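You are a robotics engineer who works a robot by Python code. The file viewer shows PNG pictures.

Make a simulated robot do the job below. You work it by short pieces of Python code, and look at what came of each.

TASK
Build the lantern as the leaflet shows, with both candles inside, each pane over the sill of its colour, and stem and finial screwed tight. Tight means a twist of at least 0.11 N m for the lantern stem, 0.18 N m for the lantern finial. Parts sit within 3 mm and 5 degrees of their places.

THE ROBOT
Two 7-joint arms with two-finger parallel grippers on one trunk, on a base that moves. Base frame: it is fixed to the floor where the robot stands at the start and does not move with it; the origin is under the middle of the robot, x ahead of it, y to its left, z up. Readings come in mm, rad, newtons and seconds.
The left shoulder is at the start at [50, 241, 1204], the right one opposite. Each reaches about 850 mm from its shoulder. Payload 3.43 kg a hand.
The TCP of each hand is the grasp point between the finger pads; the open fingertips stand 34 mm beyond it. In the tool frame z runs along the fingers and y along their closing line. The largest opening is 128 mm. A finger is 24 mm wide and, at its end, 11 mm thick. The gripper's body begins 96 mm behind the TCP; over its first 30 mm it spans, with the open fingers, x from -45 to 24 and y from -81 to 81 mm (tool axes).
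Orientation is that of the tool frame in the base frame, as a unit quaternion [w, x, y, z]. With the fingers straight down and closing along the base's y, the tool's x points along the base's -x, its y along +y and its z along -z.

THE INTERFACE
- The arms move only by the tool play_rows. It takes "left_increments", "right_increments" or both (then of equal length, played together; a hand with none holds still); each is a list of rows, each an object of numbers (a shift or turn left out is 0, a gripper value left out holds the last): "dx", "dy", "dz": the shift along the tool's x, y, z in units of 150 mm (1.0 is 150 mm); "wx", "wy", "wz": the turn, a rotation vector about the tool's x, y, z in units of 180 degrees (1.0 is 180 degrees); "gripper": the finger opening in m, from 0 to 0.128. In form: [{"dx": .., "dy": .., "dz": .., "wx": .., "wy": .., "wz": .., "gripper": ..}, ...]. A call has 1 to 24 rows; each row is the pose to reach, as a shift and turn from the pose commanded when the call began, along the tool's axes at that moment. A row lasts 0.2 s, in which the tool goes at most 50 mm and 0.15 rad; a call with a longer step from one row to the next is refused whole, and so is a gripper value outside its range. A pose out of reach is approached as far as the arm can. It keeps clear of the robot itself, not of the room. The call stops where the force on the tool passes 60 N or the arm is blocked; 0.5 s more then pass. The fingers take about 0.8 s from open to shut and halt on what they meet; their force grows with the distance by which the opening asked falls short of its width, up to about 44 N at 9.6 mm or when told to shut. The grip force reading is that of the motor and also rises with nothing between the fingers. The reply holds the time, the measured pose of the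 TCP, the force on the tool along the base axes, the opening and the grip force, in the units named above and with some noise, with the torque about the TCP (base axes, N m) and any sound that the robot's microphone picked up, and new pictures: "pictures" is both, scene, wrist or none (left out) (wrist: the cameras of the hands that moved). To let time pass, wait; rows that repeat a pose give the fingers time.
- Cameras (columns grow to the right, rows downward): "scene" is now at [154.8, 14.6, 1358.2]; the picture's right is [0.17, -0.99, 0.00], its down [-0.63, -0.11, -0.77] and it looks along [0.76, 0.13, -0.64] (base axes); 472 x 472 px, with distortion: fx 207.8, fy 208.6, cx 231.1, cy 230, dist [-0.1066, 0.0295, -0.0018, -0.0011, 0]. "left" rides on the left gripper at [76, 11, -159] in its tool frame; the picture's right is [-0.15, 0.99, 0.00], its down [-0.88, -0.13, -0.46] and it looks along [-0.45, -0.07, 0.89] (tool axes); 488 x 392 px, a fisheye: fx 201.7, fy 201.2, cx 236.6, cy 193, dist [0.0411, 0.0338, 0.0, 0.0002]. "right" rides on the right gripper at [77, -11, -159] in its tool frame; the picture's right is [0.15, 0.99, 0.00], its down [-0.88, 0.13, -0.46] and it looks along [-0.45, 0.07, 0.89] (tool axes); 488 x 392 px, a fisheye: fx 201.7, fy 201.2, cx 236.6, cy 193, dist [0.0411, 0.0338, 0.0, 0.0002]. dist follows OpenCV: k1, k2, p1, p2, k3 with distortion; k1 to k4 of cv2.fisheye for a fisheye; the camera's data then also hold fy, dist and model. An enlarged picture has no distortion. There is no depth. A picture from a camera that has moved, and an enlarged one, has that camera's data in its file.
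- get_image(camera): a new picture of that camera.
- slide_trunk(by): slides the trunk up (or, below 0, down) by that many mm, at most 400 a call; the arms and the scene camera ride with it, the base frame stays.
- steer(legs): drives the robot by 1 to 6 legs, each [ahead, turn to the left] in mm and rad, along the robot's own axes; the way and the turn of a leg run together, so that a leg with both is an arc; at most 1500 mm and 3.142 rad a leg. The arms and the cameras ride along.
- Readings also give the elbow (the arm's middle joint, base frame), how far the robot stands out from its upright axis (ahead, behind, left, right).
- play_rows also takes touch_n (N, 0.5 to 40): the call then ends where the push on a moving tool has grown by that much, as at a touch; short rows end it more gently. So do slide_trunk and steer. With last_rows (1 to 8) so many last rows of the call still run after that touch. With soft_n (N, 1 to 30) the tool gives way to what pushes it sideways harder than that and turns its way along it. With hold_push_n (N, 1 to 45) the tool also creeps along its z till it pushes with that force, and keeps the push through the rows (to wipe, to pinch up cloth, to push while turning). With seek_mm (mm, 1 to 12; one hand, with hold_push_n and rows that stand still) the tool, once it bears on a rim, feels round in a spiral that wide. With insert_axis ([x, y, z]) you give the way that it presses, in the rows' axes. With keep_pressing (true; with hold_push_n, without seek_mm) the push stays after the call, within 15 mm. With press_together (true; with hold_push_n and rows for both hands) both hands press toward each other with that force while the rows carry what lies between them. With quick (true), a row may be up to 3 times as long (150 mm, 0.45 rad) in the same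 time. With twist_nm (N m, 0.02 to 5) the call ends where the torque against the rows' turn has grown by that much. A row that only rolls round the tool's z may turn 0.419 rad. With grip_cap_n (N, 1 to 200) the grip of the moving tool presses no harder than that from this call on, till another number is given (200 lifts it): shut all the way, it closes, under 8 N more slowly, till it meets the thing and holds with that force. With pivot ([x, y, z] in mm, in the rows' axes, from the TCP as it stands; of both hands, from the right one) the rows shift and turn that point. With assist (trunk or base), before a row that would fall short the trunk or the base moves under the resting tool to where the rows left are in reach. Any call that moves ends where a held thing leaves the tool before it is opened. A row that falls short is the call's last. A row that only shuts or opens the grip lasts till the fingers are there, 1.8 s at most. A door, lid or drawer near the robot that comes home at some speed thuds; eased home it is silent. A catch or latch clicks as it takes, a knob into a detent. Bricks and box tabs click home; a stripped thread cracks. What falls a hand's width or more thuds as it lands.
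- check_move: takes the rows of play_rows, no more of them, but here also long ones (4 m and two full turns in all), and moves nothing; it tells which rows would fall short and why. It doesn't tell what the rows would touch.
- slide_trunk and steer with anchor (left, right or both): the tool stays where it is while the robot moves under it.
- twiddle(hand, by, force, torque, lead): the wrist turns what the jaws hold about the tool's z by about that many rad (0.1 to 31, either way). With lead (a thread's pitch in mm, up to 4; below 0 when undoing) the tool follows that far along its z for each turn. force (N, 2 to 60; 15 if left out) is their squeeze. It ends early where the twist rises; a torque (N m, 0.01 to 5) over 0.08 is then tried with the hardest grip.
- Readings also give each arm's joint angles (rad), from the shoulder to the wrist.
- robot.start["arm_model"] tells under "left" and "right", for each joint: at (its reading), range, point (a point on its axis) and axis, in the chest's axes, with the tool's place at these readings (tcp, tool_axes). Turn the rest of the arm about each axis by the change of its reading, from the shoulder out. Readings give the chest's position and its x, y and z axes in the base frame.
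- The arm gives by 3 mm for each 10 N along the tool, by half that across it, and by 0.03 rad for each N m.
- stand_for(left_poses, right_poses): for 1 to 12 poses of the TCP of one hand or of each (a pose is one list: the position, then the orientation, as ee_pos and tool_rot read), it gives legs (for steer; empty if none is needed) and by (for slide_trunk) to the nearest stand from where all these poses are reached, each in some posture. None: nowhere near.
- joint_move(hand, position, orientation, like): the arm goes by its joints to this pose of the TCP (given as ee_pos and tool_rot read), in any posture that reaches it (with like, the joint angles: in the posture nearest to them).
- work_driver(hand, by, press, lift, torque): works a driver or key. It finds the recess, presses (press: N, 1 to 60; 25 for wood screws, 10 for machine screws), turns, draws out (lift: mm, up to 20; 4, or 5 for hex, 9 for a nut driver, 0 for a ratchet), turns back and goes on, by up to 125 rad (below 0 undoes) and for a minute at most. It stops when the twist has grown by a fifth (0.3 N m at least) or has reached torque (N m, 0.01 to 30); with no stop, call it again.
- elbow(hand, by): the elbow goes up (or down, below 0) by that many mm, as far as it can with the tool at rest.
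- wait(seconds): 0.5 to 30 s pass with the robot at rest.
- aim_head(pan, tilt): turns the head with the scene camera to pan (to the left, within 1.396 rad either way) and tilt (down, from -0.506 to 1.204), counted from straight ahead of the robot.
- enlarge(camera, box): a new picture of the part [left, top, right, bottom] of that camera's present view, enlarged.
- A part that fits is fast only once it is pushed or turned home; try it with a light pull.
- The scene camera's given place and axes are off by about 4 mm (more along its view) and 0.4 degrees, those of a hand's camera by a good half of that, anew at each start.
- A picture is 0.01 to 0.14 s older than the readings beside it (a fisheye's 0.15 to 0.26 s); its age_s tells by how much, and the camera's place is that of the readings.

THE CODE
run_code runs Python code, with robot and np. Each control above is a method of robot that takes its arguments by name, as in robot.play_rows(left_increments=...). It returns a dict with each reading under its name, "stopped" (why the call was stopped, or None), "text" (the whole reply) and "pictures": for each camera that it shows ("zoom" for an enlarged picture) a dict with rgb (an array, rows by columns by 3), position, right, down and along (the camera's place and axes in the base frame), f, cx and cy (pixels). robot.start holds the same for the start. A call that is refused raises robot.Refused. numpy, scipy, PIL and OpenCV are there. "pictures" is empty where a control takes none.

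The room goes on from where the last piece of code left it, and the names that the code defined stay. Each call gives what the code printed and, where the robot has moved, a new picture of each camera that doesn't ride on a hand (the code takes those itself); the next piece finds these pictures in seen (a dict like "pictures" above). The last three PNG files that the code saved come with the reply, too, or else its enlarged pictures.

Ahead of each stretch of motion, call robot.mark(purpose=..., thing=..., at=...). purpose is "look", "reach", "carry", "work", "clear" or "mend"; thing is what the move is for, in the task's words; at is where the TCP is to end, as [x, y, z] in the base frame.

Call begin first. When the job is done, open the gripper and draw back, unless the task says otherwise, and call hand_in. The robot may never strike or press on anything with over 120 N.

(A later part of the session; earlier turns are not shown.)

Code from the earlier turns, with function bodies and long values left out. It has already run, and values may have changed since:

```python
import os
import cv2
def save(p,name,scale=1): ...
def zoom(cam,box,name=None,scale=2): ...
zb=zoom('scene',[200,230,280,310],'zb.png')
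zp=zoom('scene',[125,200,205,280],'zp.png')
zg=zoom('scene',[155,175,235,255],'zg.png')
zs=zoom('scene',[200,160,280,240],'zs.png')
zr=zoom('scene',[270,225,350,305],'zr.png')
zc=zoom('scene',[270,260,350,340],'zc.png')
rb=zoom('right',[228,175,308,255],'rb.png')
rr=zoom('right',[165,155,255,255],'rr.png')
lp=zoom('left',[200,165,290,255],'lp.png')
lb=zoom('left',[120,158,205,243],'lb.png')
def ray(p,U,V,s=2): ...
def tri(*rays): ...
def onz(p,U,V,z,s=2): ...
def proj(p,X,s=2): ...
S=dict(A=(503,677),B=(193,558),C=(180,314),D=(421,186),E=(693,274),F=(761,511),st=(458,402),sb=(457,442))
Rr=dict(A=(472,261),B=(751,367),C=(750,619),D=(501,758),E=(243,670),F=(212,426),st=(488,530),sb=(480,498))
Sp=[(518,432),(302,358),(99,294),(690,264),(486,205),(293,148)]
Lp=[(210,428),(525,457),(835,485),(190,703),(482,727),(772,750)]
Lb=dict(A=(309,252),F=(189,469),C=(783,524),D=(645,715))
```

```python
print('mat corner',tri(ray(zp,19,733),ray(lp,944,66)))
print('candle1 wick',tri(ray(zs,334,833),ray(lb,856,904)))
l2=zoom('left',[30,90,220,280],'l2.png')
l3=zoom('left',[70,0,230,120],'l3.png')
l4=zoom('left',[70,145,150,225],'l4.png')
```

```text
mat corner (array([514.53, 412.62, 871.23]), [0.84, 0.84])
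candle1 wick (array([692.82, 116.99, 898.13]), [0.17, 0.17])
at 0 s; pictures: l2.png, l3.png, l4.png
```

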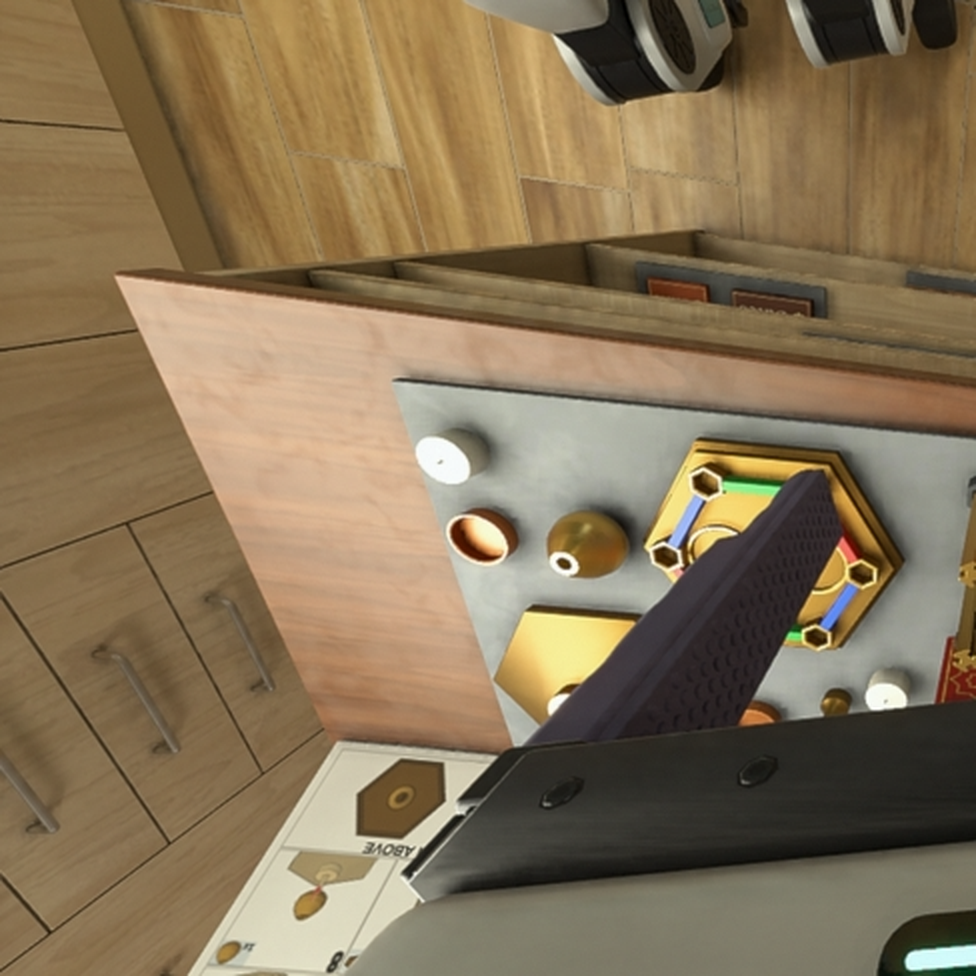

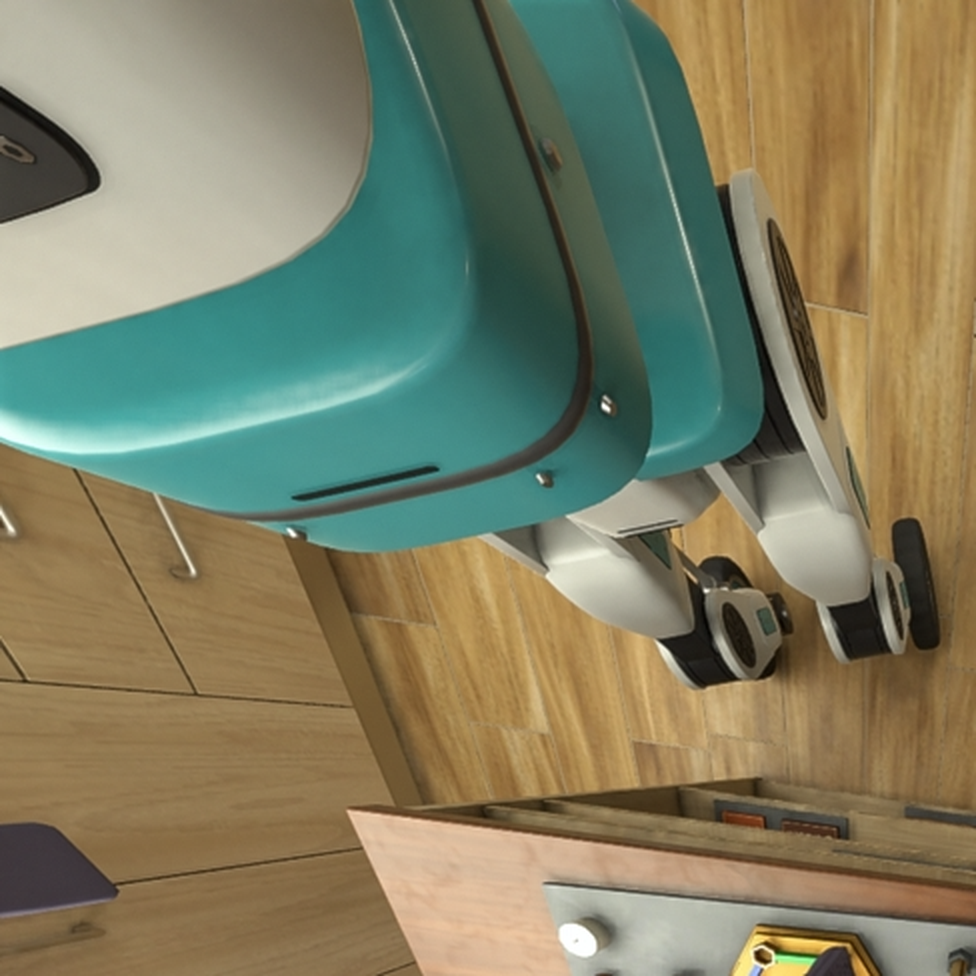

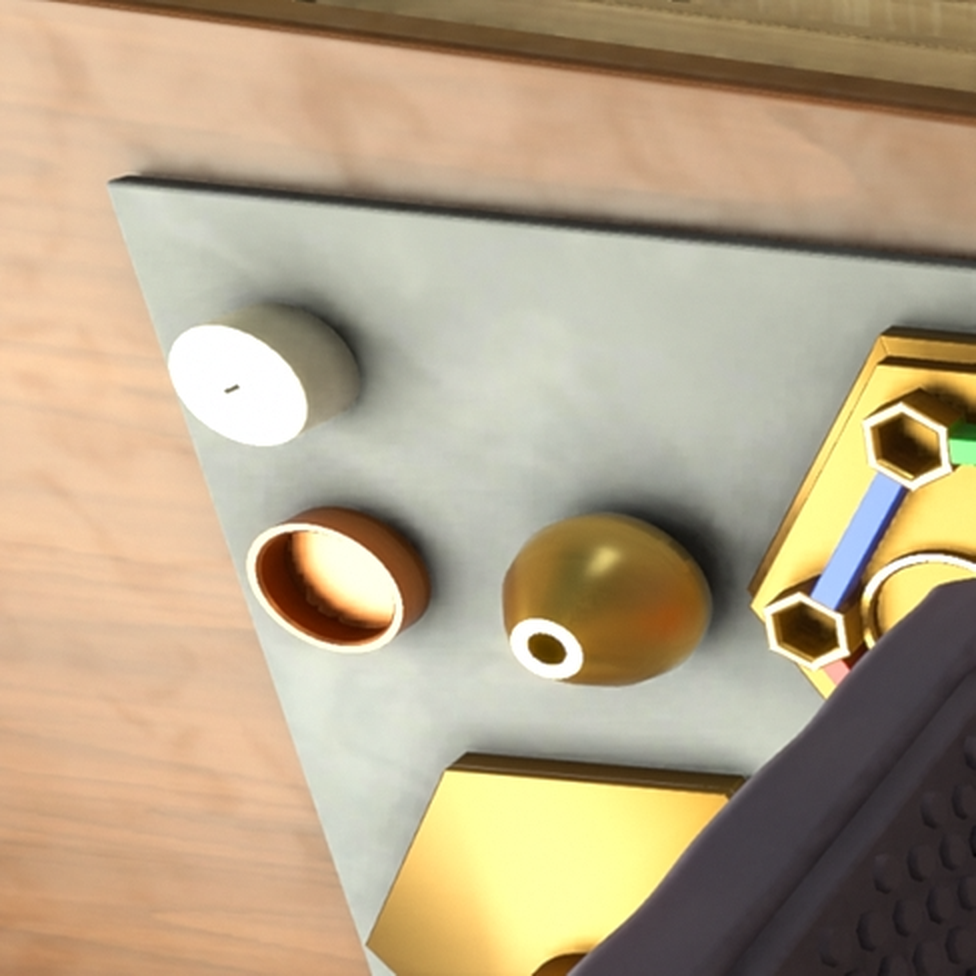

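```python
print('candle2',tri(ray(zc,579,637),ray(l4,237,387)),tri(ray(rr,422,171),ray(l4,237,387)))
print('cup2 rim',tri(ray(zc,599,390),ray(l4,324,587)))
print('dome top',tri(ray(zc,238,194),ray(l4,546,648)))
print('roof corner',tri(ray(zc,540,158),ray(l4,447,768)),tri(ray(zr,763,395),ray(l4,367,946)))
print('mat corner R',onz(l4,108,183,871), 'far',onz(zr,808,220,871))
print('table', onz(l2,116,275,866),onz(l2,975,400,866))
zm=871
print('stem holder bottom front',onz(zs,443,776,zm),'finial front',onz(zs,518,912,zm),'candle1 front',onz(zs,336,928,zm))
print('red1 pane bottom right',onz(zg,632,787,zm),'green',onz(zg,742,644,zm),'blue',onz(zg,840,520,zm), 'red2', onz(zp,676,395,zm))
def onvert(p,U,V,xy,s=2):
    o,d=ray(p,U,V,s); t=((np.array(xy)-o[:2])@d[:2])/(d[:2]@d[:2]); return o+t*d
print('red1 top right',onvert(zg,590,456,onz(zg,632,787,zm)[:2]))
for nm,a,b in [('red1',(370,400),(590,454)),('red2',(66,318),(265,367)),('g1',(511,273),(717,320)),('g2',(220,203),(409,245)),('b1',(630,164),(828,205)),('b2',(353,102),(535,140))]:
    A=onz(zg,*a,981);B=onz(zg,*b,981);print(nm,A,B,(A+B)/2,np.linalg.norm(A-B),np.degrees(np.arctan2(*(A-B)[1::-1])))
print('roof hole',tri(ray(zr,446,210),ray(rr,388,843)))
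```

```text
candle2 (array([ 419.45, -153.64,  900.71]), [0.53, 0.53]) (array([ 418.9 , -141.09,  914.65]), [3.2, 3.2])
cup2 rim (array([ 487.71, -171.46,  892.47]), [0.48, 0.48])
dome top (array([504.29, -83.16, 925.43]), [0.58, 0.58])
roof corner (array([ 558.86, -169.6 ,  889.39]), [0.35, 0.35]) (array([ 625.83, -235.26,  889.21]), [0.2, 0.2])
mat corner R [ 361.26 -185.29  871.  ] far [ 722.6  -275.04  871.  ]
table [ 264.31 -338.73  866.  ] [440.52 242.99 866.  ]
stem holder bottom front [758.38  93.56 871.  ] finial front [697.29  61.69 871.  ] candle1 front [680.9  114.51 871.  ]
red1 pane bottom right [653.6  180.55 871.  ] green [723.67 163.01 871.  ] blue [793.21 144.77 871.  ] red2 [679.34 286.38 871.  ]
red1 top right [652.78 182.99 990.7 ]
red1 [681.6  255.11 981.  ] [666.82 187.68 981.  ] [674.21 221.4  981.  ] 69.03166789555897 77.6381920894129
red2 [707.36 357.13 981.  ] [692.51 290.14 981.  ] [699.93 323.63 981.  ] 68.60812233529647 77.50328237289834
g1 [753.86 236.18 981.  ] [738.67 169.16 981.  ] [746.27 202.67 981.  ] 68.71842965483133 77.2327029068792
g2 [779.01 338.57 981.  ] [764.41 271.73 981.  ] [771.71 305.15 981.  ] 68.42109221511403 77.67393783805969
b1 [825.36 218.07 981.  ] [810.25 150.13 981.  ] [817.8 184.1 981. ] 69.59932418619006 77.45657804746793
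b2 [851.11 320.62 981.  ] [835.76 252.81 981.  ] [843.43 286.72 981.  ] 69.51658025513093 77.24192762152569
roof hole (array([ 638.09, -137.68,  939.6 ]), [6.32, 6.32])
at 0 s; pictures: none, as the robot has not moved
```

```python
r3=zoom('right',[190,10,330,150],'r3.png')
l5=zoom('left',[110,10,230,130],'l5.png')
l6=zoom('left',[230,90,390,250],'l6.png')
```

```text
at 0 s; pictures: r3.png, l5.png, l6.png
```

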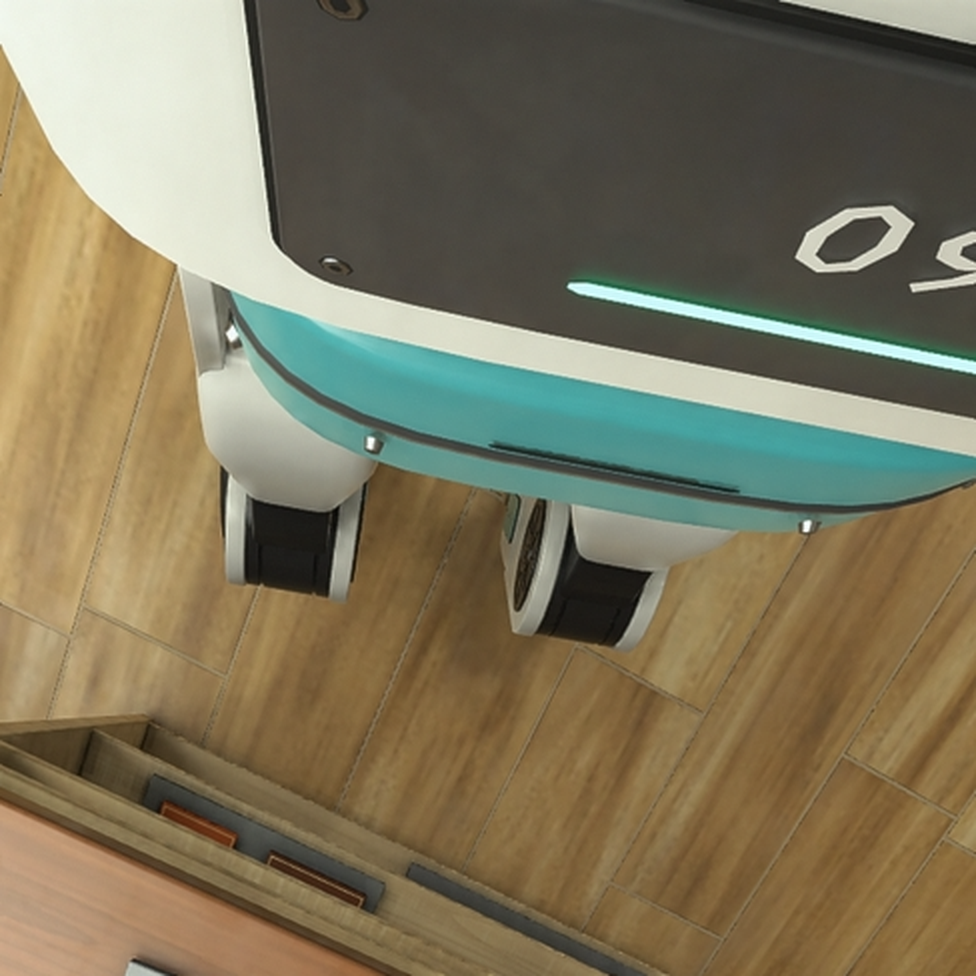

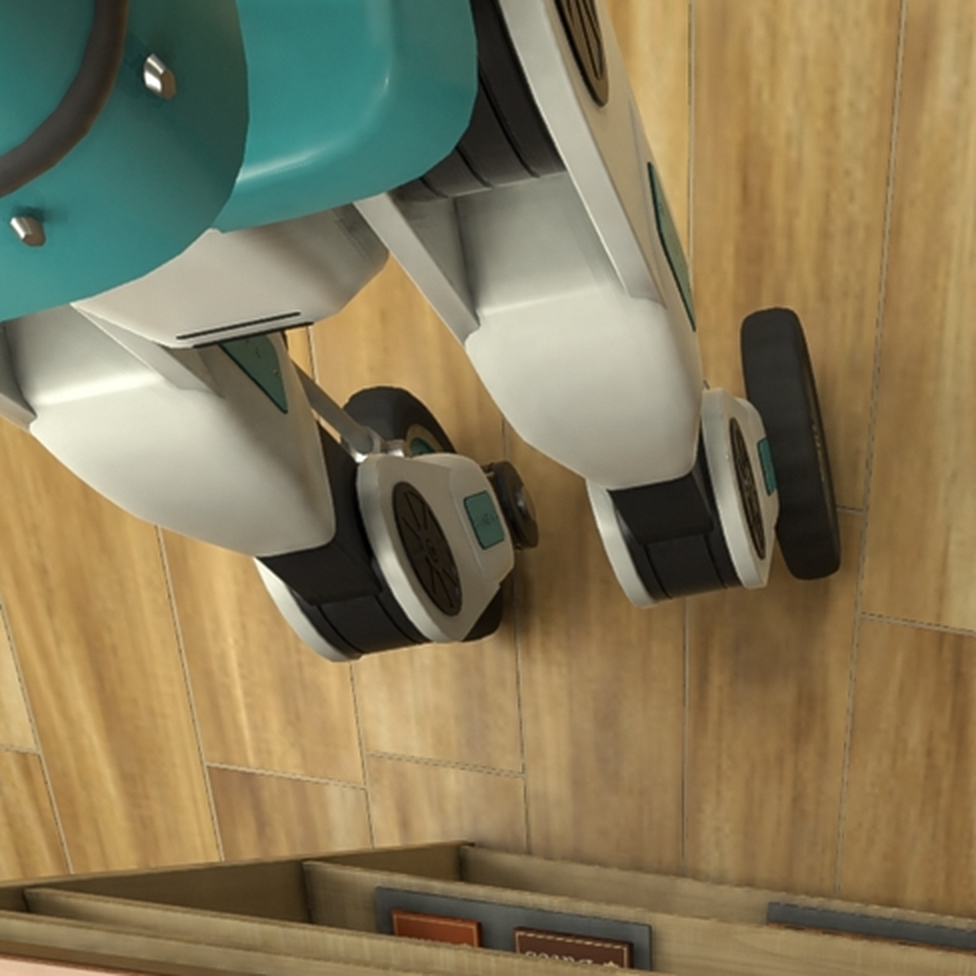

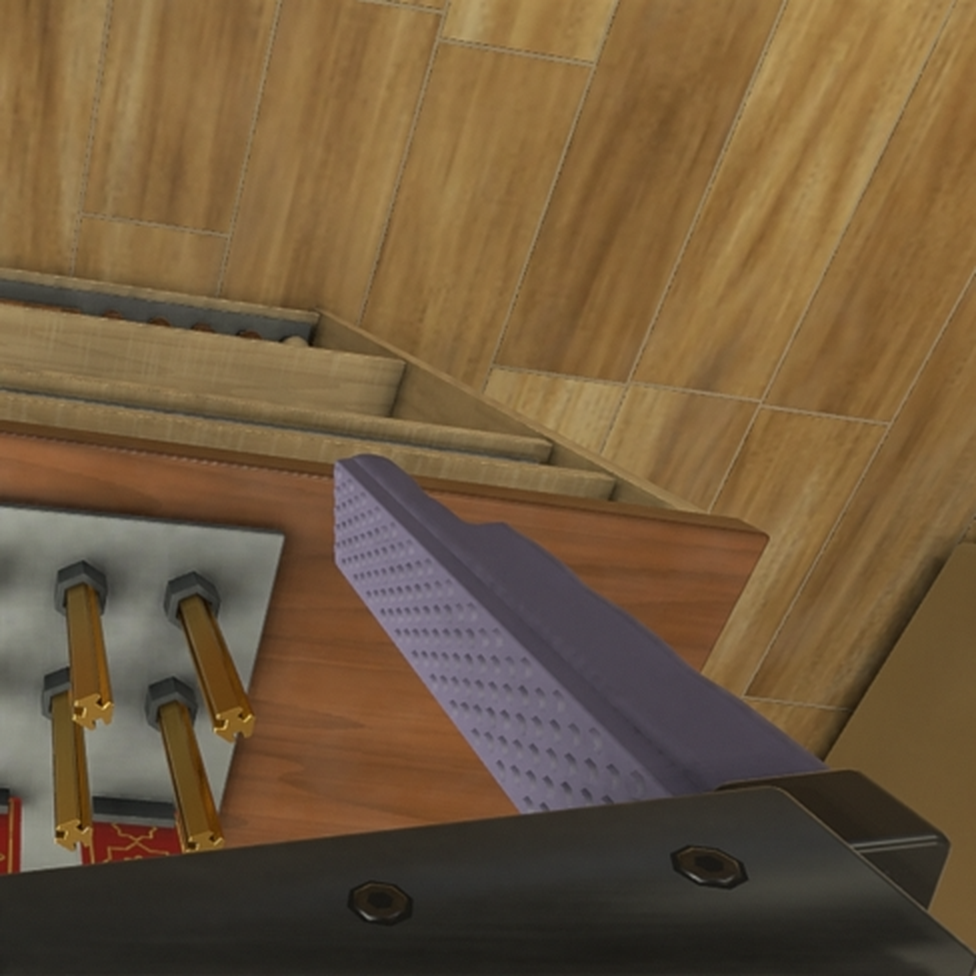

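```python
th=np.radians(-14.4); TU=np.array([np.cos(th),np.sin(th),0]);TV=np.array([-np.sin(th),np.cos(th),0])
def uv(X): return np.array([X@TU,X@TV,X[2]])
print('left knee',tri(ray(r3,578,643),ray(l5,700,596)))
print('right knee',tri(ray(r3,288,592),ray(l5,395,650)))
print('chest stud',tri(ray(r3,807,525),ray(l5,28,230)))
print('wheel',onz(l5,815,578,100),onz(l5,770,310,100))
print('cab',uv(onz(l5,470,843,0)),uv(onz(l6,320,310,0)), 'top',uv(onz(l6,768,536,866)),uv(onz(l2,116,275,866)))
from scipy.spatial.transform import Rotation as Rot
def Rdown(yaw_deg):
    # fingers down; yaw 0: tool x along -x (camera toward the robot), closing along y
    return Rot.from_euler('z',yaw_deg,degrees=True).as_matrix()@np.diag([-1.,1,-1])
def quat(R):
    q=Rot.from_matrix(R).as_quat(); return [float(q[3]),float(q[0]),float(q[1]),float(q[2])]
def Rq(q): return Rot.from_quat([q[1],q[2],q[3],q[0]]).as_matrix()
def pose(p,R): return [float(a) for a in p]+quat(R)
print('stem top',onvert(zs,457,68,(770,95)),onvert(zs,457,118,(770,95)),onvert(zs,450,465,(770,95)),onvert(zs,447,565,(770,95)),onvert(zs,444,690,(770,95)))
lpz=[pose((770,95,1090),Rdown(-14)),pose((830,280,1020),Rdown(76)),pose((830,280,1020),Rdown(-104)),pose((536,58,1150),Rdown(-14)),pose((511,239,1000),Rdown(-14)),pose((536,58,930),Rdown(-14))]
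rpz=[pose((650,-145,930),Rdown(-14)),pose((536,58,1150),Rdown(-14)),pose((419,-154,900),Rdown(-14)),pose((715,-5,900),Rdown(-14))]
print(robot.stand_for(left_poses=lpz,right_poses=rpz)['text'])
```

```text
left knee (array([145.38, 134.08, 453.61]), [1.17, 1.17])
right knee (array([ 142.12, -124.75,  435.99]), [2.35, 2.35])
chest stud (array([ 142.54,   80.64, 1004.66]), [1.36, 1.36])
wheel [ 81.73 194.86 100.  ] [-133.87  195.79  100.  ]
cab [ 342.97 -237.92    0.  ] [373.39 779.8    0.  ] top [369.94 794.66 866.  ] [ 340.24 -262.35  866.  ]
stem top [ 769.83   96.27 1101.93] [ 769.88   95.94 1088.07] [769.95  95.42 980.07] [769.93  95.54 944.53] [769.94  95.48 896.8 ]
legs: None
by: None
at 0 s; pictures: scene
```

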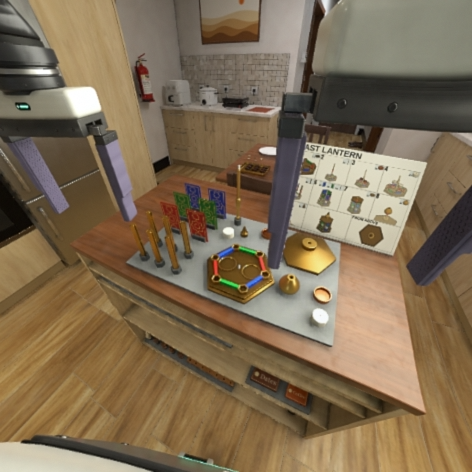

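```python
AM=robot.start['arm_model']
from scipy.optimize import least_squares
def rotax(a,t):
    a=a/np.linalg.norm(a);K=np.array([[0,-a[2],a[1]],[a[2],0,-a[0]],[-a[1],a[0],0]]);return np.eye(3)+np.sin(t)*K+(1-np.cos(t))*K@K
AMn={h:{k:np.array(v,float) for k,v in AM[h].items()} for h in AM}
def fk(h,q,full=False):
    m=AMn[h];R=np.eye(3);t=np.zeros(3);P=[];A=[]
    for i in range(7):
        P.append(R@m['point'][i]+t);A.append(R@m['axis'][i])
        Ri=rotax(m['axis'][i],q[i]-m['at'][i]);ti=m['point'][i]-Ri@m['point'][i]
        t=R@ti+t;R=R@Ri
    p=R@m['tcp']+t;Rt=R@m['tool_axes'].T
    return (p,Rt,np.array(P),np.array(A)) if full else (p,Rt)
def ik(h,p,R,q0=None,marg=0.05,it=80):
    m=AMn[h];q=np.array(m['at'] if q0 is None else q0,float);lo=m['range'][:,0]+marg;hi=m['range'][:,1]-marg
    for k in range(it):
        pp,RR,P,A=fk(h,q,True)
        e=np.r_[(p-pp)/300,Rot.from_matrix(R@RR.T).as_rotvec()]
        if np.linalg.norm(e)<1e-4:break
        J=np.vstack([np.cross(A,pp-P).T/300,A.T])
        act=np.ones(7,bool)
        for _ in range(3):
            Ja=J*act;dq=Ja.T@np.linalg.solve(Ja@Ja.T+1e-3*np.eye(6),e)
            b=((q<=lo+1e-6)&(dq<0))|((q>=hi-1e-6)&(dq>0))
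            if not b.any():break
            act&=~b
        dq*=min(1,0.3/max(1e-9,np.abs(dq).max()))
        q=np.clip(q+dq,lo,hi)
    return q,np.linalg.norm(e[:3])*300,np.linalg.norm(e[3:])
def tochest(p,R,st):
    Rz=Rot.from_euler('z',st[2],degrees=True).as_matrix()
    return Rz.T@(np.array(p,float)-np.array([st[0],st[1],st[3]])),Rz.T@R
def xy(u,v,z): return u*TU+v*TV+np.array([0,0,z])
for (u,v,hd) in [(120,120,-15),(120,170,-15),(140,170,-15),(140,130,-15)]:
    st=(*xy(u,v,0)[:2],hd,1204);print('stand',u,v,hd,np.round(st,1))
    for h,nm,p,yaws in [('left','stem',(770,95,1080),[-14,-60,30]),('left','stem up',(770,95,1120),[-14,-60,30]),('left','blue2',(826,280,1025),[76,-104]),('left','blue1',(801,180,1025),[76,-104]),
        ('left','lant hi',(536,58,1170),[-14,-74,-134,46,106]),('left','finial',(708,63,907),[-14]),('left','post',(511,239,1020),[-14,-74,46]),
        ('right','roof',(650,-145,940),[-14]),('right','roof hi',(536,58,1205),[-14,46]),('right','cup1',(715,-5,910),[-14]),('right','cand2',(419,-154,910),[-14]),('right','stem',(770,95,1080),[-14])]:
        out=[]
        for y in yaws:
            q,e,er=ik(h,*tochest(p,Rdown(y),st));out.append(f'{y}: e{e:.0f}/{er:.2f} el{q[3]:.2f} q6 {q[5]:.2f} q7 {q[6]:.2f}')
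        print('  ',h,nm,' | '.join(out))
```

```text
stand 120 120 -15 [ 146.1   86.4  -15.  1204. ]
   left stem -14: e58/0.15 el1.42 q6 -1.39 q7 0.73 | -60: e58/0.15 el1.42 q6 -1.39 q7 -0.07 | 30: e58/0.15 el1.42 q6 -1.39 q7 1.50
   left stem up -14: e59/0.15 el1.38 q6 -1.49 q7 0.73 | -60: e59/0.15 el1.38 q6 -1.49 q7 -0.08 | 30: e59/0.15 el1.38 q6 -1.49 q7 1.50
   left blue2 76: e16/0.04 el1.04 q6 -1.34 q7 1.80 | -104: e16/0.04 el1.04 q6 -1.34 q7 -1.35
   left blue1 76: e36/0.09 el1.28 q6 -1.30 q7 2.09 | -104: e36/0.09 el1.28 q6 -1.30 q7 -1.05
   left lant hi -14: e44/0.20 el1.81 q6 -1.53 q7 1.32 | -74: e44/0.20 el1.81 q6 -1.52 q7 0.27 | -134: e45/0.20 el1.80 q6 -1.54 q7 -0.76 | 46: e45/0.20 el1.80 q6 -1.53 q7 2.37 | 106: e57/0.20 el1.86 q6 -1.35 q7 2.95
   left finial -14: e85/0.18 el1.75 q6 -0.91 q7 0.93
   left post -14: e0/0.00 el2.37 q6 -1.09 q7 1.06 | -74: e0/0.00 el2.37 q6 -1.22 q7 0.08 | 46: e0/0.00 el2.37 q6 -0.92 q7 2.00
   right roof -14: e0/0.00 el1.24 q6 1.54 q7 -2.24
   right roof hi -14: e0/0.00 el1.26 q6 1.86 q7 -1.74 | 46: e0/0.00 el1.26 q6 1.96 q7 -2.75
   right cup1 -14: e0/0.00 el0.40 q6 1.48 q7 -2.44
   right cand2 -14: e0/0.00 el2.27 q6 1.49 q7 -1.70
   right stem -14: e60/0.18 el0.46 q6 1.52 q7 -2.27
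stand 120 170 -15 [ 158.5  134.8  -15.  1204. ]
   left stem -14: e78/0.20 el1.50 q6 -1.33 q7 0.82 | -60: e78/0.20 el1.50 q6 -1.33 q7 0.02 | 30: e78/0.20 el1.50 q6 -1.33 q7 1.59
   left stem up -14: e79/0.20 el1.47 q6 -1.43 q7 0.82 | -60: e79/0.20 el1.47 q6 -1.43 q7 0.02 | 30: e79/0.20 el1.47 q6 -1.43 q7 1.59
   left blue2 76: e23/0.06 el1.16 q6 -1.32 q7 1.94 | -104: e23/0.06 el1.16 q6 -1.32 q7 -1.20
   left blue1 76: e51/0.13 el1.39 q6 -1.26 q7 2.21 | -104: e51/0.13 el1.39 q6 -1.26 q7 -0.93
   left lant hi -14: e82/0.35 el1.79 q6 -1.43 q7 1.42 | -74: e66/0.27 el1.88 q6 -1.38 q7 0.30 | -134: e88/0.38 el1.77 q6 -1.64 q7 -0.56 | 46: e82/0.35 el1.79 q6 -1.43 q7 2.47 | 106: e83/0.28 el1.87 q6 -1.30 q7 2.95
   left finial -14: e111/0.23 el1.81 q6 -0.89 q7 1.01
   left post -14: e0/0.00 el2.35 q6 -0.98 q7 1.17 | -74: e0/0.00 el2.35 q6 -1.11 q7 0.20 | 46: e0/0.00 el2.35 q6 -0.96 q7 2.20
   right roof -14: e0/0.00 el1.31 q6 1.55 q7 -2.30
   right roof hi -14: e0/0.00 el1.42 q6 1.89 q7 -1.72 | 46: e0/0.00 el1.42 q6 1.96 q7 -2.74
   right cup1 -14: e0/0.00 el0.74 q6 1.48 q7 -2.34
   right cand2 -14: e0/0.00 el2.31 q6 1.49 q7 -1.86
   right stem -14: e38/0.11 el0.39 q6 1.59 q7 -2.38
stand 140 170 -15 [ 177.9  129.8  -15.  1204. ]
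   left stem -14: e69/0.18 el1.53 q6 -1.36 q7 0.86 | -60: e69/0.18 el1.53 q6 -1.36 q7 0.05 | 30: e69/0.18 el1.53 q6 -1.36 q7 1.62
   left stem up -14: e70/0.18 el1.50 q6 -1.46 q7 0.85 | -60: e70/0.18 el1.50 q6 -1.46 q7 0.05 | 30: e70/0.18 el1.50 q6 -1.46 q7 1.62
   left blue2 76: e11/0.03 el1.18 q6 -1.35 q7 1.96 | -104: e11/0.03 el1.18 q6 -1.35 q7 -1.18
   left blue1 76: e40/0.10 el1.42 q6 -1.29 q7 2.24 | -104: e40/0.10 el1.42 q6 -1.29 q7 -0.91
   left lant hi -14: e84/0.37 el1.82 q6 -1.66 q7 1.59 | -74: e62/0.26 el1.92 q6 -1.36 q7 0.32 | -134: e83/0.37 el1.82 q6 -1.63 q7 -0.51 | 46: e80/0.35 el1.83 q6 -1.44 q7 2.52 | 106: e82/0.28 el1.93 q6 -1.27 q7 2.95
   left finial -14: e103/0.21 el1.85 q6 -0.90 q7 1.05
   left post -14: e0/0.00 el2.42 q6 -0.97 q7 1.22 | -74: e0/0.00 el2.42 q6 -1.11 q7 0.25 | 46: e0/0.00 el2.42 q6 -0.93 q7 2.24
   right roof -14: e0/0.00 el1.42 q6 1.55 q7 -2.23
   right roof hi -14: e0/0.00 el1.50 q6 1.87 q7 -1.66 | 46: e0/0.00 el1.50 q6 1.96 q7 -2.67
   right cup1 -14: e0/0.00 el0.91 q6 1.47 q7 -2.23
   right cand2 -14: e0/0.00 el2.38 q6 1.49 q7 -1.81
   right stem -14: e32/0.08 el0.44 q6 1.60 q7 -2.35
stand 140 130 -15 [ 167.9   91.1  -15.  1204. ]
   left stem -14: e52/0.13 el1.46 q6 -1.41 q7 0.78 | -60: e52/0.13 el1.47 q6 -1.41 q7 -0.02 | 30: e52/0.13 el1.46 q6 -1.41 q7 1.55
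   left stem up -14: e53/0.14 el1.42 q6 -1.51 q7 0.78 | -60: e53/0.14 el1.42 q6 -1.51 q7 -0.02 | 30: e53/0.14 el1.42 q6 -1.51 q7 1.55
   left blue2 76: e5/0.01 el1.08 q6 -1.36 q7 1.84 | -104: e5/0.01 el1.08 q6 -1.36 q7 -1.30
   left blue1 76: e27/0.07 el1.33 q6 -1.31 q7 2.14 | -104: e27/0.07 el1.33 q6 -1.31 q7 -1.00
   left lant hi -14: e49/0.22 el1.85 q6 -1.52 q7 1.39 | -74: e37/0.16 el1.92 q6 -1.44 q7 0.26 | -134: e49/0.23 el1.85 q6 -1.52 q7 -0.69 | 46: e50/0.23 el1.85 q6 -1.71 q7 2.55 | 106: e62/0.22 el1.92 q6 -1.31 q7 2.95
   left finial -14: e82/0.17 el1.80 q6 -0.92 q7 0.99
   left post -14: e0/0.00 el2.43 q6 -1.07 q7 1.13 | -74: e0/0.00 el2.43 q6 -1.20 q7 0.14 | 46: e0/0.00 el2.43 q6 -0.89 q7 2.06
   right roof -14: e0/0.00 el1.37 q6 1.54 q7 -2.18
   right roof hi -14: e0/0.00 el1.37 q6 1.85 q7 -1.67 | 46: e0/0.00 el1.37 q6 1.96 q7 -2.67
   right cup1 -14: e0/0.00 el0.73 q6 1.47 q7 -2.26
   right cand2 -14: e0/0.00 el2.35 q6 1.49 q7 -1.68
   right stem -14: e46/0.14 el0.49 q6 1.56 q7 -2.26
at 0 s; pictures: none, as the robot has not moved
```

```python
qR=AMn['right']['at'];
for s in [(1,1,-1,1,-1,-1,-1),(1,1,1,1,1,1,1),(1,1,-1,1,-1,1,-1),(1,1,1,1,1,-1,1),(1,1,-1,1,1,1,1)]:
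    p,R=fk('left',qR*np.array(s));print(s,p,R[:,2],R[:,0])
rng=np.random.default_rng(0)
def allik(h,p,R,n=30):
    m=AMn[h];out=[]
    for i in range(n):
        q0=rng.uniform(m['range'][:,0],m['range'][:,1])
        q,e,er=ik(h,p,R,q0,it=60)
        if e<0.5 and er<0.005: out.append(q)
    return out
st=(*xy(130,150,0)[:2],-15,1204)
for nm,p in [('lant',(536,58,1170)),('stem',(770,95,1100))]:
    print(nm)
    for q in sorted(allik('left',*tochest(p,Rdown(-14),st),n=40),key=lambda q:q[0]): print(q,fk('left',q,True)[2][3])
```

```text
(1, 1, -1, 1, -1, -1, -1) [177.5  576.54 373.76] [ 0.34 -0.16  0.93] [-0.7  -0.7   0.13]
(1, 1, 1, 1, 1, 1, 1) [296.95  67.79  36.78] [ 0. -0. -1.] [-1.  0. -0.]
(1, 1, -1, 1, -1, 1, -1) [129.21 528.07 -62.7 ] [ 0.13 -0.36 -0.92] [-0.77 -0.62  0.13]
(1, 1, 1, 1, 1, -1, 1) [305.96 223.85 449.99] [0.04 0.66 0.75] [-0.99  0.11 -0.04]
(1, 1, -1, 1, 1, 1, 1) [  2.39 417.08 243.41] [-0.4  -0.83  0.38] [-0.34 -0.24 -0.91]
lant
[ 1.83  0.31 -1.21  1.71 -1.24  1.96 -1.61] [339.47 317.24  83.1 ]
[ 1.84  0.31 -1.23  1.71  1.91 -1.94  1.52] [337.94 318.8   86.89]
[ 1.84  0.31 -1.23  1.71  1.91 -1.94  1.52] [337.85 318.87  87.11]
[ 1.9   0.33 -1.29  1.71 -1.19  1.89 -1.64] [331.97 323.34 101.12]
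[ 2.24  0.35 -1.71  1.71 -0.94  1.59 -1.8 ] [284.79 329.68 183.1 ]
[ 2.35  0.33 -1.84  1.71  2.3  -1.51  1.27] [266.68 324.14 206.52]
[ 2.49  0.28 -2.01  1.71 -0.71  1.41 -1.97] [240.69 310.57 235.17]
stem
[ 1.62  0.22 -1.13  0.91  1.32 -1.95  0.66] [355.32 292.73  24.56]
[ 1.63  0.23 -1.14  0.91  1.33 -1.95  0.66] [355.19 293.12  25.4 ]
[ 1.63  0.23 -1.14  0.91  1.33 -1.95  0.66] [355.19 293.11  25.41]
[ 1.64  0.23 -1.17  0.91  1.36 -1.94  0.67] [354.72 294.37  28.22]
[ 1.75  0.26 -1.43  0.91  1.59 -1.83  0.68] [349.37 302.09  56.15]
[ 1.92  0.25 -1.83  0.91 -1.2   1.65 -2.5 ] [338.29 299.5   99.86]
[ 1.97  0.24 -1.94  0.91  2.04 -1.61  0.62] [334.48 295.64 112.2 ]
[ 1.99  0.23 -2.    0.91  2.09 -1.58  0.61] [332.51 293.08 118.23]
[ 2.03  0.21 -2.09  0.91 -0.97  1.55 -2.55] [329.58 288.28 126.88]
[ 2.03  0.21 -2.1   0.91  2.18 -1.55  0.59] [329.32 288.16 127.48]
[ 2.05  0.2  -2.14  0.91 -0.92  1.53 -2.57] [327.82 285.2  131.76]
[ 2.05  0.19 -2.15  0.91 -0.91  1.53 -2.57] [327.47 284.56 132.71]
[ 2.07  0.18 -2.21  0.91 -0.86  1.51 -2.59] [325.44 280.69 138.04]
[ 2.1   0.16 -2.28  0.91 -0.79  1.48 -2.61] [323.   275.59 144.12]
at 0 s; pictures: none, as the robot has not moved
```

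```python
def Rlean(yaw,lean):
    # lean>0: the hand's body leans toward the tool's +x (camera) side
    return Rdown(yaw)@Rot.from_euler('y',-lean,degrees=True).as_matrix()
print(Rlean(0,15))
qL=np.array([2.1,0.35,-1.5,1.5,2.1,-1.6,1.0])
for (u,v,hd) in [(125,85,-15),(125,120,-15),(125,50,-15)]:
    st=(*xy(u,v,0)[:2],hd,1204);print('stand',u,v,hd,np.round(st,1))
    for h,nm,p,yaws,ln in [('left','stem',(770,95,1080),[-14],0),('left','stem up',(770,95,1120),[-14],0),('left','blue2',(826,280,1025),[-104],0),('left','blue2 up',(826,280,1060),[-104],0),('left','blue1',(801,180,1025),[-104],0),
        ('left','pane near',xy(438,190,1170),[-104],0),('left','pane far',xy(571,190,1170),[-104],0),('left','pane r',xy(472,133,1170),[-44],0),('left','pane r',xy(538,133,1170),[-164],0),('left','finial',(708,63,907),[-14],0),('left','post',(511,239,1020),[-14],0),('left','postF',xy(505,113,1060),[-14],0),('left','postA',xy(438,152,1060),[-14,-74],0),
        ('left','cup1',xy(694,181,915),[-104],14),('left','ringL',xy(505,235,935),[-104],14),
        ('right','roof',(650,-145,940),[-14],0),('right','roof hi',(536,58,1205),[-14,46,-74],0),('right','cand2',(419,-154,920),[76,-14,30],14),('right','ringR',xy(505,145,935),[76],14),('right','dome',(504,-83,915),[-14],0)]:
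        out=[]
        for y in yaws:
            q,e,er=ik(h,*tochest(p,Rlean(y,ln),st),q0=qL if h=='left' else None,marg=0.12);out.append(f'{y}: e{e:.0f}/{er:.2f} {np.round(q,2)}')
        print('  ',h,nm,' | '.join(out))
```

```text
[[-0.97  0.    0.26]
 [ 0.    1.    0.  ]
 [-0.26  0.   -0.97]]
stand 125 85 -15 [ 142.2   51.2  -15.  1204. ]
   left stem -14: e0/0.00 [ 1.86  0.41 -1.75  0.97  1.82 -1.66  0.57]
   left stem up -14: e0/0.00 [ 1.91  0.37 -1.74  0.9   1.84 -1.74  0.54]
   left blue2 -104: e0/0.00 [ 1.7   0.68 -1.63  0.81  1.63 -1.65 -1.41]
   left blue2 up -104: e0/0.00 [ 1.76  0.65 -1.62  0.77  1.63 -1.72 -1.43]
   left blue1 -104: e0/0.00 [ 1.7   0.57 -1.64  0.97  1.66 -1.64 -1.16]
   left pane near -104: e0/0.00 [ 2.    0.58 -1.31  2.03  2.12 -1.83  0.01]
   left pane far -104: e0/0.00 [ 1.95  0.47 -1.44  1.56  1.92 -1.87 -0.39]
   left pane r -44: e0/0.00 [ 2.12  0.4  -1.51  1.82  2.13 -1.7   0.96]
   left pane r -164: e0/0.00 [ 1.91  0.33 -1.35  1.59  1.91 -1.89 -1.25]
   left finial -14: e0/0.00 [ 1.63  0.46 -1.88  1.33  1.7  -1.32  0.86]
   left post -14: e0/0.00 [ 1.96  1.28 -1.78  2.38  1.77 -1.61  1.1 ]
   left postF -14: e0/0.00 [ 2.    0.34 -1.74  1.84  1.96 -1.45  1.46]
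   left postA -14: e0/0.00 [ 2.05  0.49 -1.71  2.15  1.98 -1.42  1.62] | -74: e0/0.00 [ 1.91  0.49 -1.57  2.15  1.91 -1.54  0.62]
   left cup1 -104: e0/0.00 [ 1.49  0.43 -1.63  1.19  1.71 -1.29 -0.82]
   left ringL -104: e0/0.00 [ 1.54  0.94 -1.68  2.13  1.58 -1.24 -0.38]
   right roof -14: e0/0.00 [ 1.52  0.24 -1.58  1.21 -1.61  1.53 -2.19]
   right roof hi -14: e0/0.00 [ 2.06 -0.16 -1.38  1.14 -1.16  1.85 -1.75] | 46: e0/0.00 [ 2.03 -0.17 -1.33  1.14 -1.21  1.89 -2.78] | -74: e0/0.00 [ 2.18 -0.15 -1.54  1.14 -0.99  1.75 -0.76]
   right cand2 76: e25/0.10 [ 2.13  0.52 -2.45  2.39 -1.79  0.64 -2.88] | -14: e8/0.02 [ 1.61  0.65 -1.84  2.39 -1.96  1.43 -1.37] | 30: e8/0.02 [ 1.41  0.86 -1.64  2.39 -1.93  1.35 -2.36]
   right ringR 76: e85/0.33 [ 1.73  0.37 -1.83  1.9  -1.71  1.11 -2.88]
   right dome -14: e0/0.00 [ 1.52  0.36 -1.69  1.86 -1.65  1.45 -1.65]
stand 125 120 -15 [ 150.9   85.1  -15.  1204. ]
   left stem -14: e0/0.00 [ 1.86  0.33 -1.75  0.94  1.84 -1.66  0.62]
   left stem up -14: e0/0.00 [ 1.91  0.29 -1.74  0.86  1.86 -1.73  0.58]
   left blue2 -104: e0/0.00 [ 1.7   0.65 -1.63  0.89  1.64 -1.65 -1.32]
   left blue2 up -104: e0/0.00 [ 1.76  0.63 -1.62  0.85  1.64 -1.72 -1.33]
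   left blue1 -104: e0/0.00 [ 1.7   0.52 -1.64  0.98  1.67 -1.63 -1.09]
   left pane near -104: e0/0.00 [ 2.    0.47 -1.33  1.97  2.11 -1.8   0.06]
   left pane far -104: e0/0.00 [ 1.95  0.37 -1.44  1.5   1.92 -1.85 -0.35]
   left pane r -44: e0/0.00 [ 2.12  0.29 -1.52  1.74  2.13 -1.68  0.99]
   left pane r -164: e0/0.00 [ 1.9   0.22 -1.33  1.51  1.89 -1.89 -1.23]
   left finial -14: e0/0.00 [ 1.63  0.37 -1.88  1.29  1.71 -1.31  0.91]
   left post -14: e0/0.00 [ 1.96  1.15 -1.78  2.38  1.79 -1.56  1.23]
   left postF -14: e0/0.00 [ 2.    0.23 -1.74  1.75  1.97 -1.44  1.48]
   left postA -14: e0/0.00 [ 2.05  0.36 -1.71  2.07  1.99 -1.4   1.65] | -74: e0/0.00 [ 1.92  0.37 -1.58  2.07  1.91 -1.52  0.66]
   left cup1 -104: e0/0.00 [ 1.49  0.34 -1.64  1.15  1.71 -1.28 -0.78]
   left ringL -104: e0/0.00 [ 1.55  0.83 -1.69  2.11  1.56 -1.23 -0.29]
   right roof -14: e0/0.00 [ 1.51  0.33 -1.57  1.27 -1.62  1.54 -2.22]
   right roof hi -14: e0/0.00 [ 2.04 -0.05 -1.36  1.28 -1.15  1.86 -1.72] | 46: e0/0.00 [ 2.01 -0.05 -1.33  1.28 -1.19  1.89 -2.76] | -74: e0/0.00 [ 2.17 -0.03 -1.54  1.28 -0.99  1.74 -0.74]
   right cand2 76: e40/0.14 [ 2.09  0.59 -2.45  2.39 -1.84  0.71 -2.88] | -14: e17/0.04 [ 1.65  0.78 -1.89  2.39 -1.94  1.38 -1.49] | 30: e13/0.03 [ 1.42  1.   -1.65  2.39 -1.89  1.3  -2.5 ]
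   right ringR 76: e44/0.26 [ 1.72  0.39 -1.85  2.01 -1.75  1.08 -2.88]
   right dome -14: e0/0.00 [ 1.51  0.48 -1.67  1.94 -1.67  1.47 -1.69]
stand 125 50 -15 [ 133.5   17.3  -15.  1204. ]
   left stem -14: e0/0.00 [ 1.86  0.48 -1.75  0.99  1.81 -1.67  0.52]
   left stem up -14: e0/0.00 [ 1.91  0.44 -1.74  0.91  1.83 -1.75  0.49]
   left blue2 -104: e0/0.00 [ 1.7   0.68 -1.64  0.71  1.62 -1.65 -1.53]
   left blue2 up -104: e0/0.00 [ 1.75  0.65 -1.63  0.65  1.61 -1.72 -1.55]
   left blue1 -104: e0/0.00 [ 1.7   0.62 -1.64  0.94  1.65 -1.64 -1.24]
   left pane near -104: e0/0.00 [ 1.99  0.7  -1.3   2.07  2.13 -1.86 -0.05]
   left pane far -104: e0/0.00 [ 1.95  0.56 -1.43  1.6   1.91 -1.89 -0.44]
   left pane r -44: e0/0.00 [ 2.12  0.51 -1.51  1.89  2.13 -1.72  0.93]
   left pane r -164: e0/0.00 [ 1.92  0.44 -1.36  1.66  1.93 -1.88 -1.29]
   left finial -14: e0/0.00 [ 1.63  0.55 -1.87  1.36  1.68 -1.32  0.81]
   left post -14: e0/0.00 [ 1.96  1.4  -1.77  2.35  1.74 -1.66  0.97]
   left postF -14: e0/0.00 [ 2.    0.45 -1.74  1.92  1.94 -1.47  1.43]
   left postA -14: e0/0.00 [ 2.05  0.61 -1.72  2.21  1.97 -1.45  1.56] | -74: e0/0.00 [ 1.91  0.62 -1.57  2.21  1.91 -1.57  0.56]
   left cup1 -104: e0/0.00 [ 1.49  0.51 -1.63  1.22  1.72 -1.29 -0.87]
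   left ringL -104: e0/0.00 [ 1.53  1.05 -1.67  2.13  1.6  -1.25 -0.49]
   right roof -14: e0/0.00 [ 1.53  0.13 -1.6   1.12 -1.59  1.52 -2.17]
   right roof hi -14: e0/0.00 [ 2.2  -0.28 -1.57  0.97 -0.97  1.75 -1.85] | 46: e4/0.01 [ 2.03 -0.28 -1.32  1.   -1.24  1.89 -2.81] | -74: e0/0.00 [ 2.2  -0.28 -1.57  0.97 -0.97  1.75 -0.8 ]
   right cand2 76: e16/0.07 [ 2.17  0.41 -2.45  2.36 -1.71  0.55 -2.88] | -14: e0/0.00 [ 1.57  0.53 -1.8   2.37 -1.97  1.48 -1.27] | 30: e0/0.00 [ 1.39  0.73 -1.62  2.39 -1.98  1.4  -2.24]
   right ringR 76: e41/0.25 [ 1.84  0.16 -1.95  1.79 -1.54  0.95 -2.88]
   right dome -14: e0/0.00 [ 1.54  0.25 -1.7   1.78 -1.63  1.44 -1.62]
at 0 s; pictures: none, as the robot has not moved
```

```python
def simlegs(legs,st=(0,0,0)):
    x,y,h=st;path=[]
    for d,a in legs:
        for i in range(50):
            x+=d/50*np.cos(h+a/100);y+=d/50*np.sin(h+a/100);h+=a/50;path.append((x,y,h))
    return np.array(path)
tgt=xy(117,68,0)
def res(z):
    p=simlegs([(z[0],z[1]),(z[0]*1.15,-z[1]-0.26)],(-0.9,-1.9,-0.002))[-1];return p[:2]-tgt[:2]
z=least_squares(res,[60,0.6]).x; legs=[[float(z[0]),float(z[1])],[float(z[0]*1.15),float(-z[1]-0.26)]];print(legs)
path=simlegs(legs)
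n=np.array([np.cos(np.radians(-16)),np.sin(np.radians(-16))]);edge=np.array([264.3,-338.7])@n
cl=[edge-max((np.array([x,y])+np.array([[np.cos(h),-np.sin(h)],[np.sin(h),np.cos(h)]])@c)@n for c in np.array([[150,175],[150,-175],[85,220],[85,-220]])) for x,y,h in path]
print('min clearance',min(cl),'end',cl[-1])
LOG=[]
def rd(r):
    global ST
    for k in r:
        if k not in('text','pictures'): ST[k]=r[k]
    LOG.append({k:r[k] for k in r if k not in('pictures',)})
    return r
ST={};rd(robot.start)
robot.mark(purpose='reach',thing='lantern stem',at=[505,230,1200])
r=rd(robot.steer(legs=legs));print(r['text'])
```

```text
[[65.7480052656041, 0.7153562452039232], [75.61020605544472, -0.9753562452039232]]
min clearance 51.792892118226064 end 78.8283505035277
t: 7.5
left_ee_pos: [323.7, 456.3, 1201.9]
left_tool_rot: [0.001, -0.197, 0.98, 0.0]
left_wrist_force: [0.2, 0.0, -0.1]
left_ft_torque: [0.0, 0.01, 0.02]
left_grip_width: 128.1
left_gripper_force: 0.0
left_joint angles: [-0.323, 2.334, 0.688, 1.787, 2.32, -1.614, 0.625]
left_elbow: [28.3, 510.2, 1409.6]
right_ee_pos: [379.4, 87.1, 1240.5]
right_tool_rot: [0.001, -0.198, 0.98, 0.001]
right_wrist_force: [-0.3, -0.4, 0.2]
right_ft_torque: [0.0, 0.0, 0.03]
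right_grip_width: 127.9
right_gripper_force: 0.0
right_joint angles: [2.105, 0.401, -1.218, 1.819, -0.913, 1.93, -1.508]
right_elbow: [488.6, -165.3, 1359.3]
trunk travel left (down, up): [-375.0, 26.0]
robot x, y, heading: [79.3, 35.6, 0.399]
stands out: [434.0, 280.0, 531.0, 408.0]
chest position: [80.2, 35.7, 1203.6]
chest axes: [[0.9217, 0.3878, 0.0], [-0.3878, 0.9217, 0.0], [0.0, 0.0, 1.0]]
head pan, tilt: [0.171, 0.696]
stops so far: 1
stopped in leg 2: the robot was blocked (the scanner: something stands in the base's way); the commanded pose is now the measured one
at 8 s; pictures: scene
```

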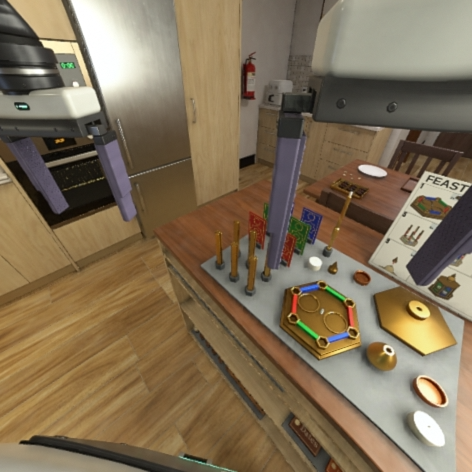

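```python
y1=zoom('scene',[385,165,472,280],'y1.png')
y2=zoom('scene',[275,275,365,365],'y2.png')
for nm,l in [('stem',[pose((770,95,1090),Rdown(-14))]),('blue2',[pose((826,280,1025),Rdown(-104))]),('far',[pose((800,100,1025),Rdown(-14))]),('far2',[pose((850,280,1025),Rdown(-104))]),('far3',[pose((900,280,1025),Rdown(-104))]),
   ('set',[pose((826,280,1025),Rdown(-104)),pose((536,58,1170),Rdown(-104)),pose((770,95,1090),Rdown(-14))])]:
    s=robot.stand_for(left_poses=l);print(nm,s['text'].replace('\n',' '),end=' ')
    if s.get('legs'):
        e=simlegs(s['legs'],ST['robot x, y, heading'])[-1];print('->',e,'edge dist',edge-e[:2]@n)
    else: print()
```

```text
stem legs: [[0.0, -1.571], [-75.0, 0.0]] by: 0.0 -> [ 50.18 104.71  -1.17] edge dist 328.05008523800245
blue2 legs: [[0.0, 1.107], [167.7, 0.0], [0.0, -2.677]] by: 0.0 -> [ 90.16 202.95  -1.17] edge dist 316.69376401110515
far legs: [[0.0, 1.107], [167.7, 0.0], [0.0, -2.677]] by: 0.0 -> [ 90.16 202.95  -1.17] edge dist 316.69376401110515
far2 legs: [[0.0, 0.983], [270.4, 0.0], [0.0, -2.553]] by: 0.0 -> [130.05 301.2   -1.17] edge dist 305.43053176741785
far3 legs: [[0.0, 0.983], [270.4, 0.0], [0.0, -2.553]] by: 0.0 -> [130.05 301.2   -1.17] edge dist 305.43053176741785
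set legs: [[0.0, 1.107], [167.7, 0.0], [0.0, -2.677]] by: 0.0 -> [ 90.16 202.95  -1.17] edge dist 316.69376401110515
at 8 s; pictures: scene, y1.png, y2.png
```

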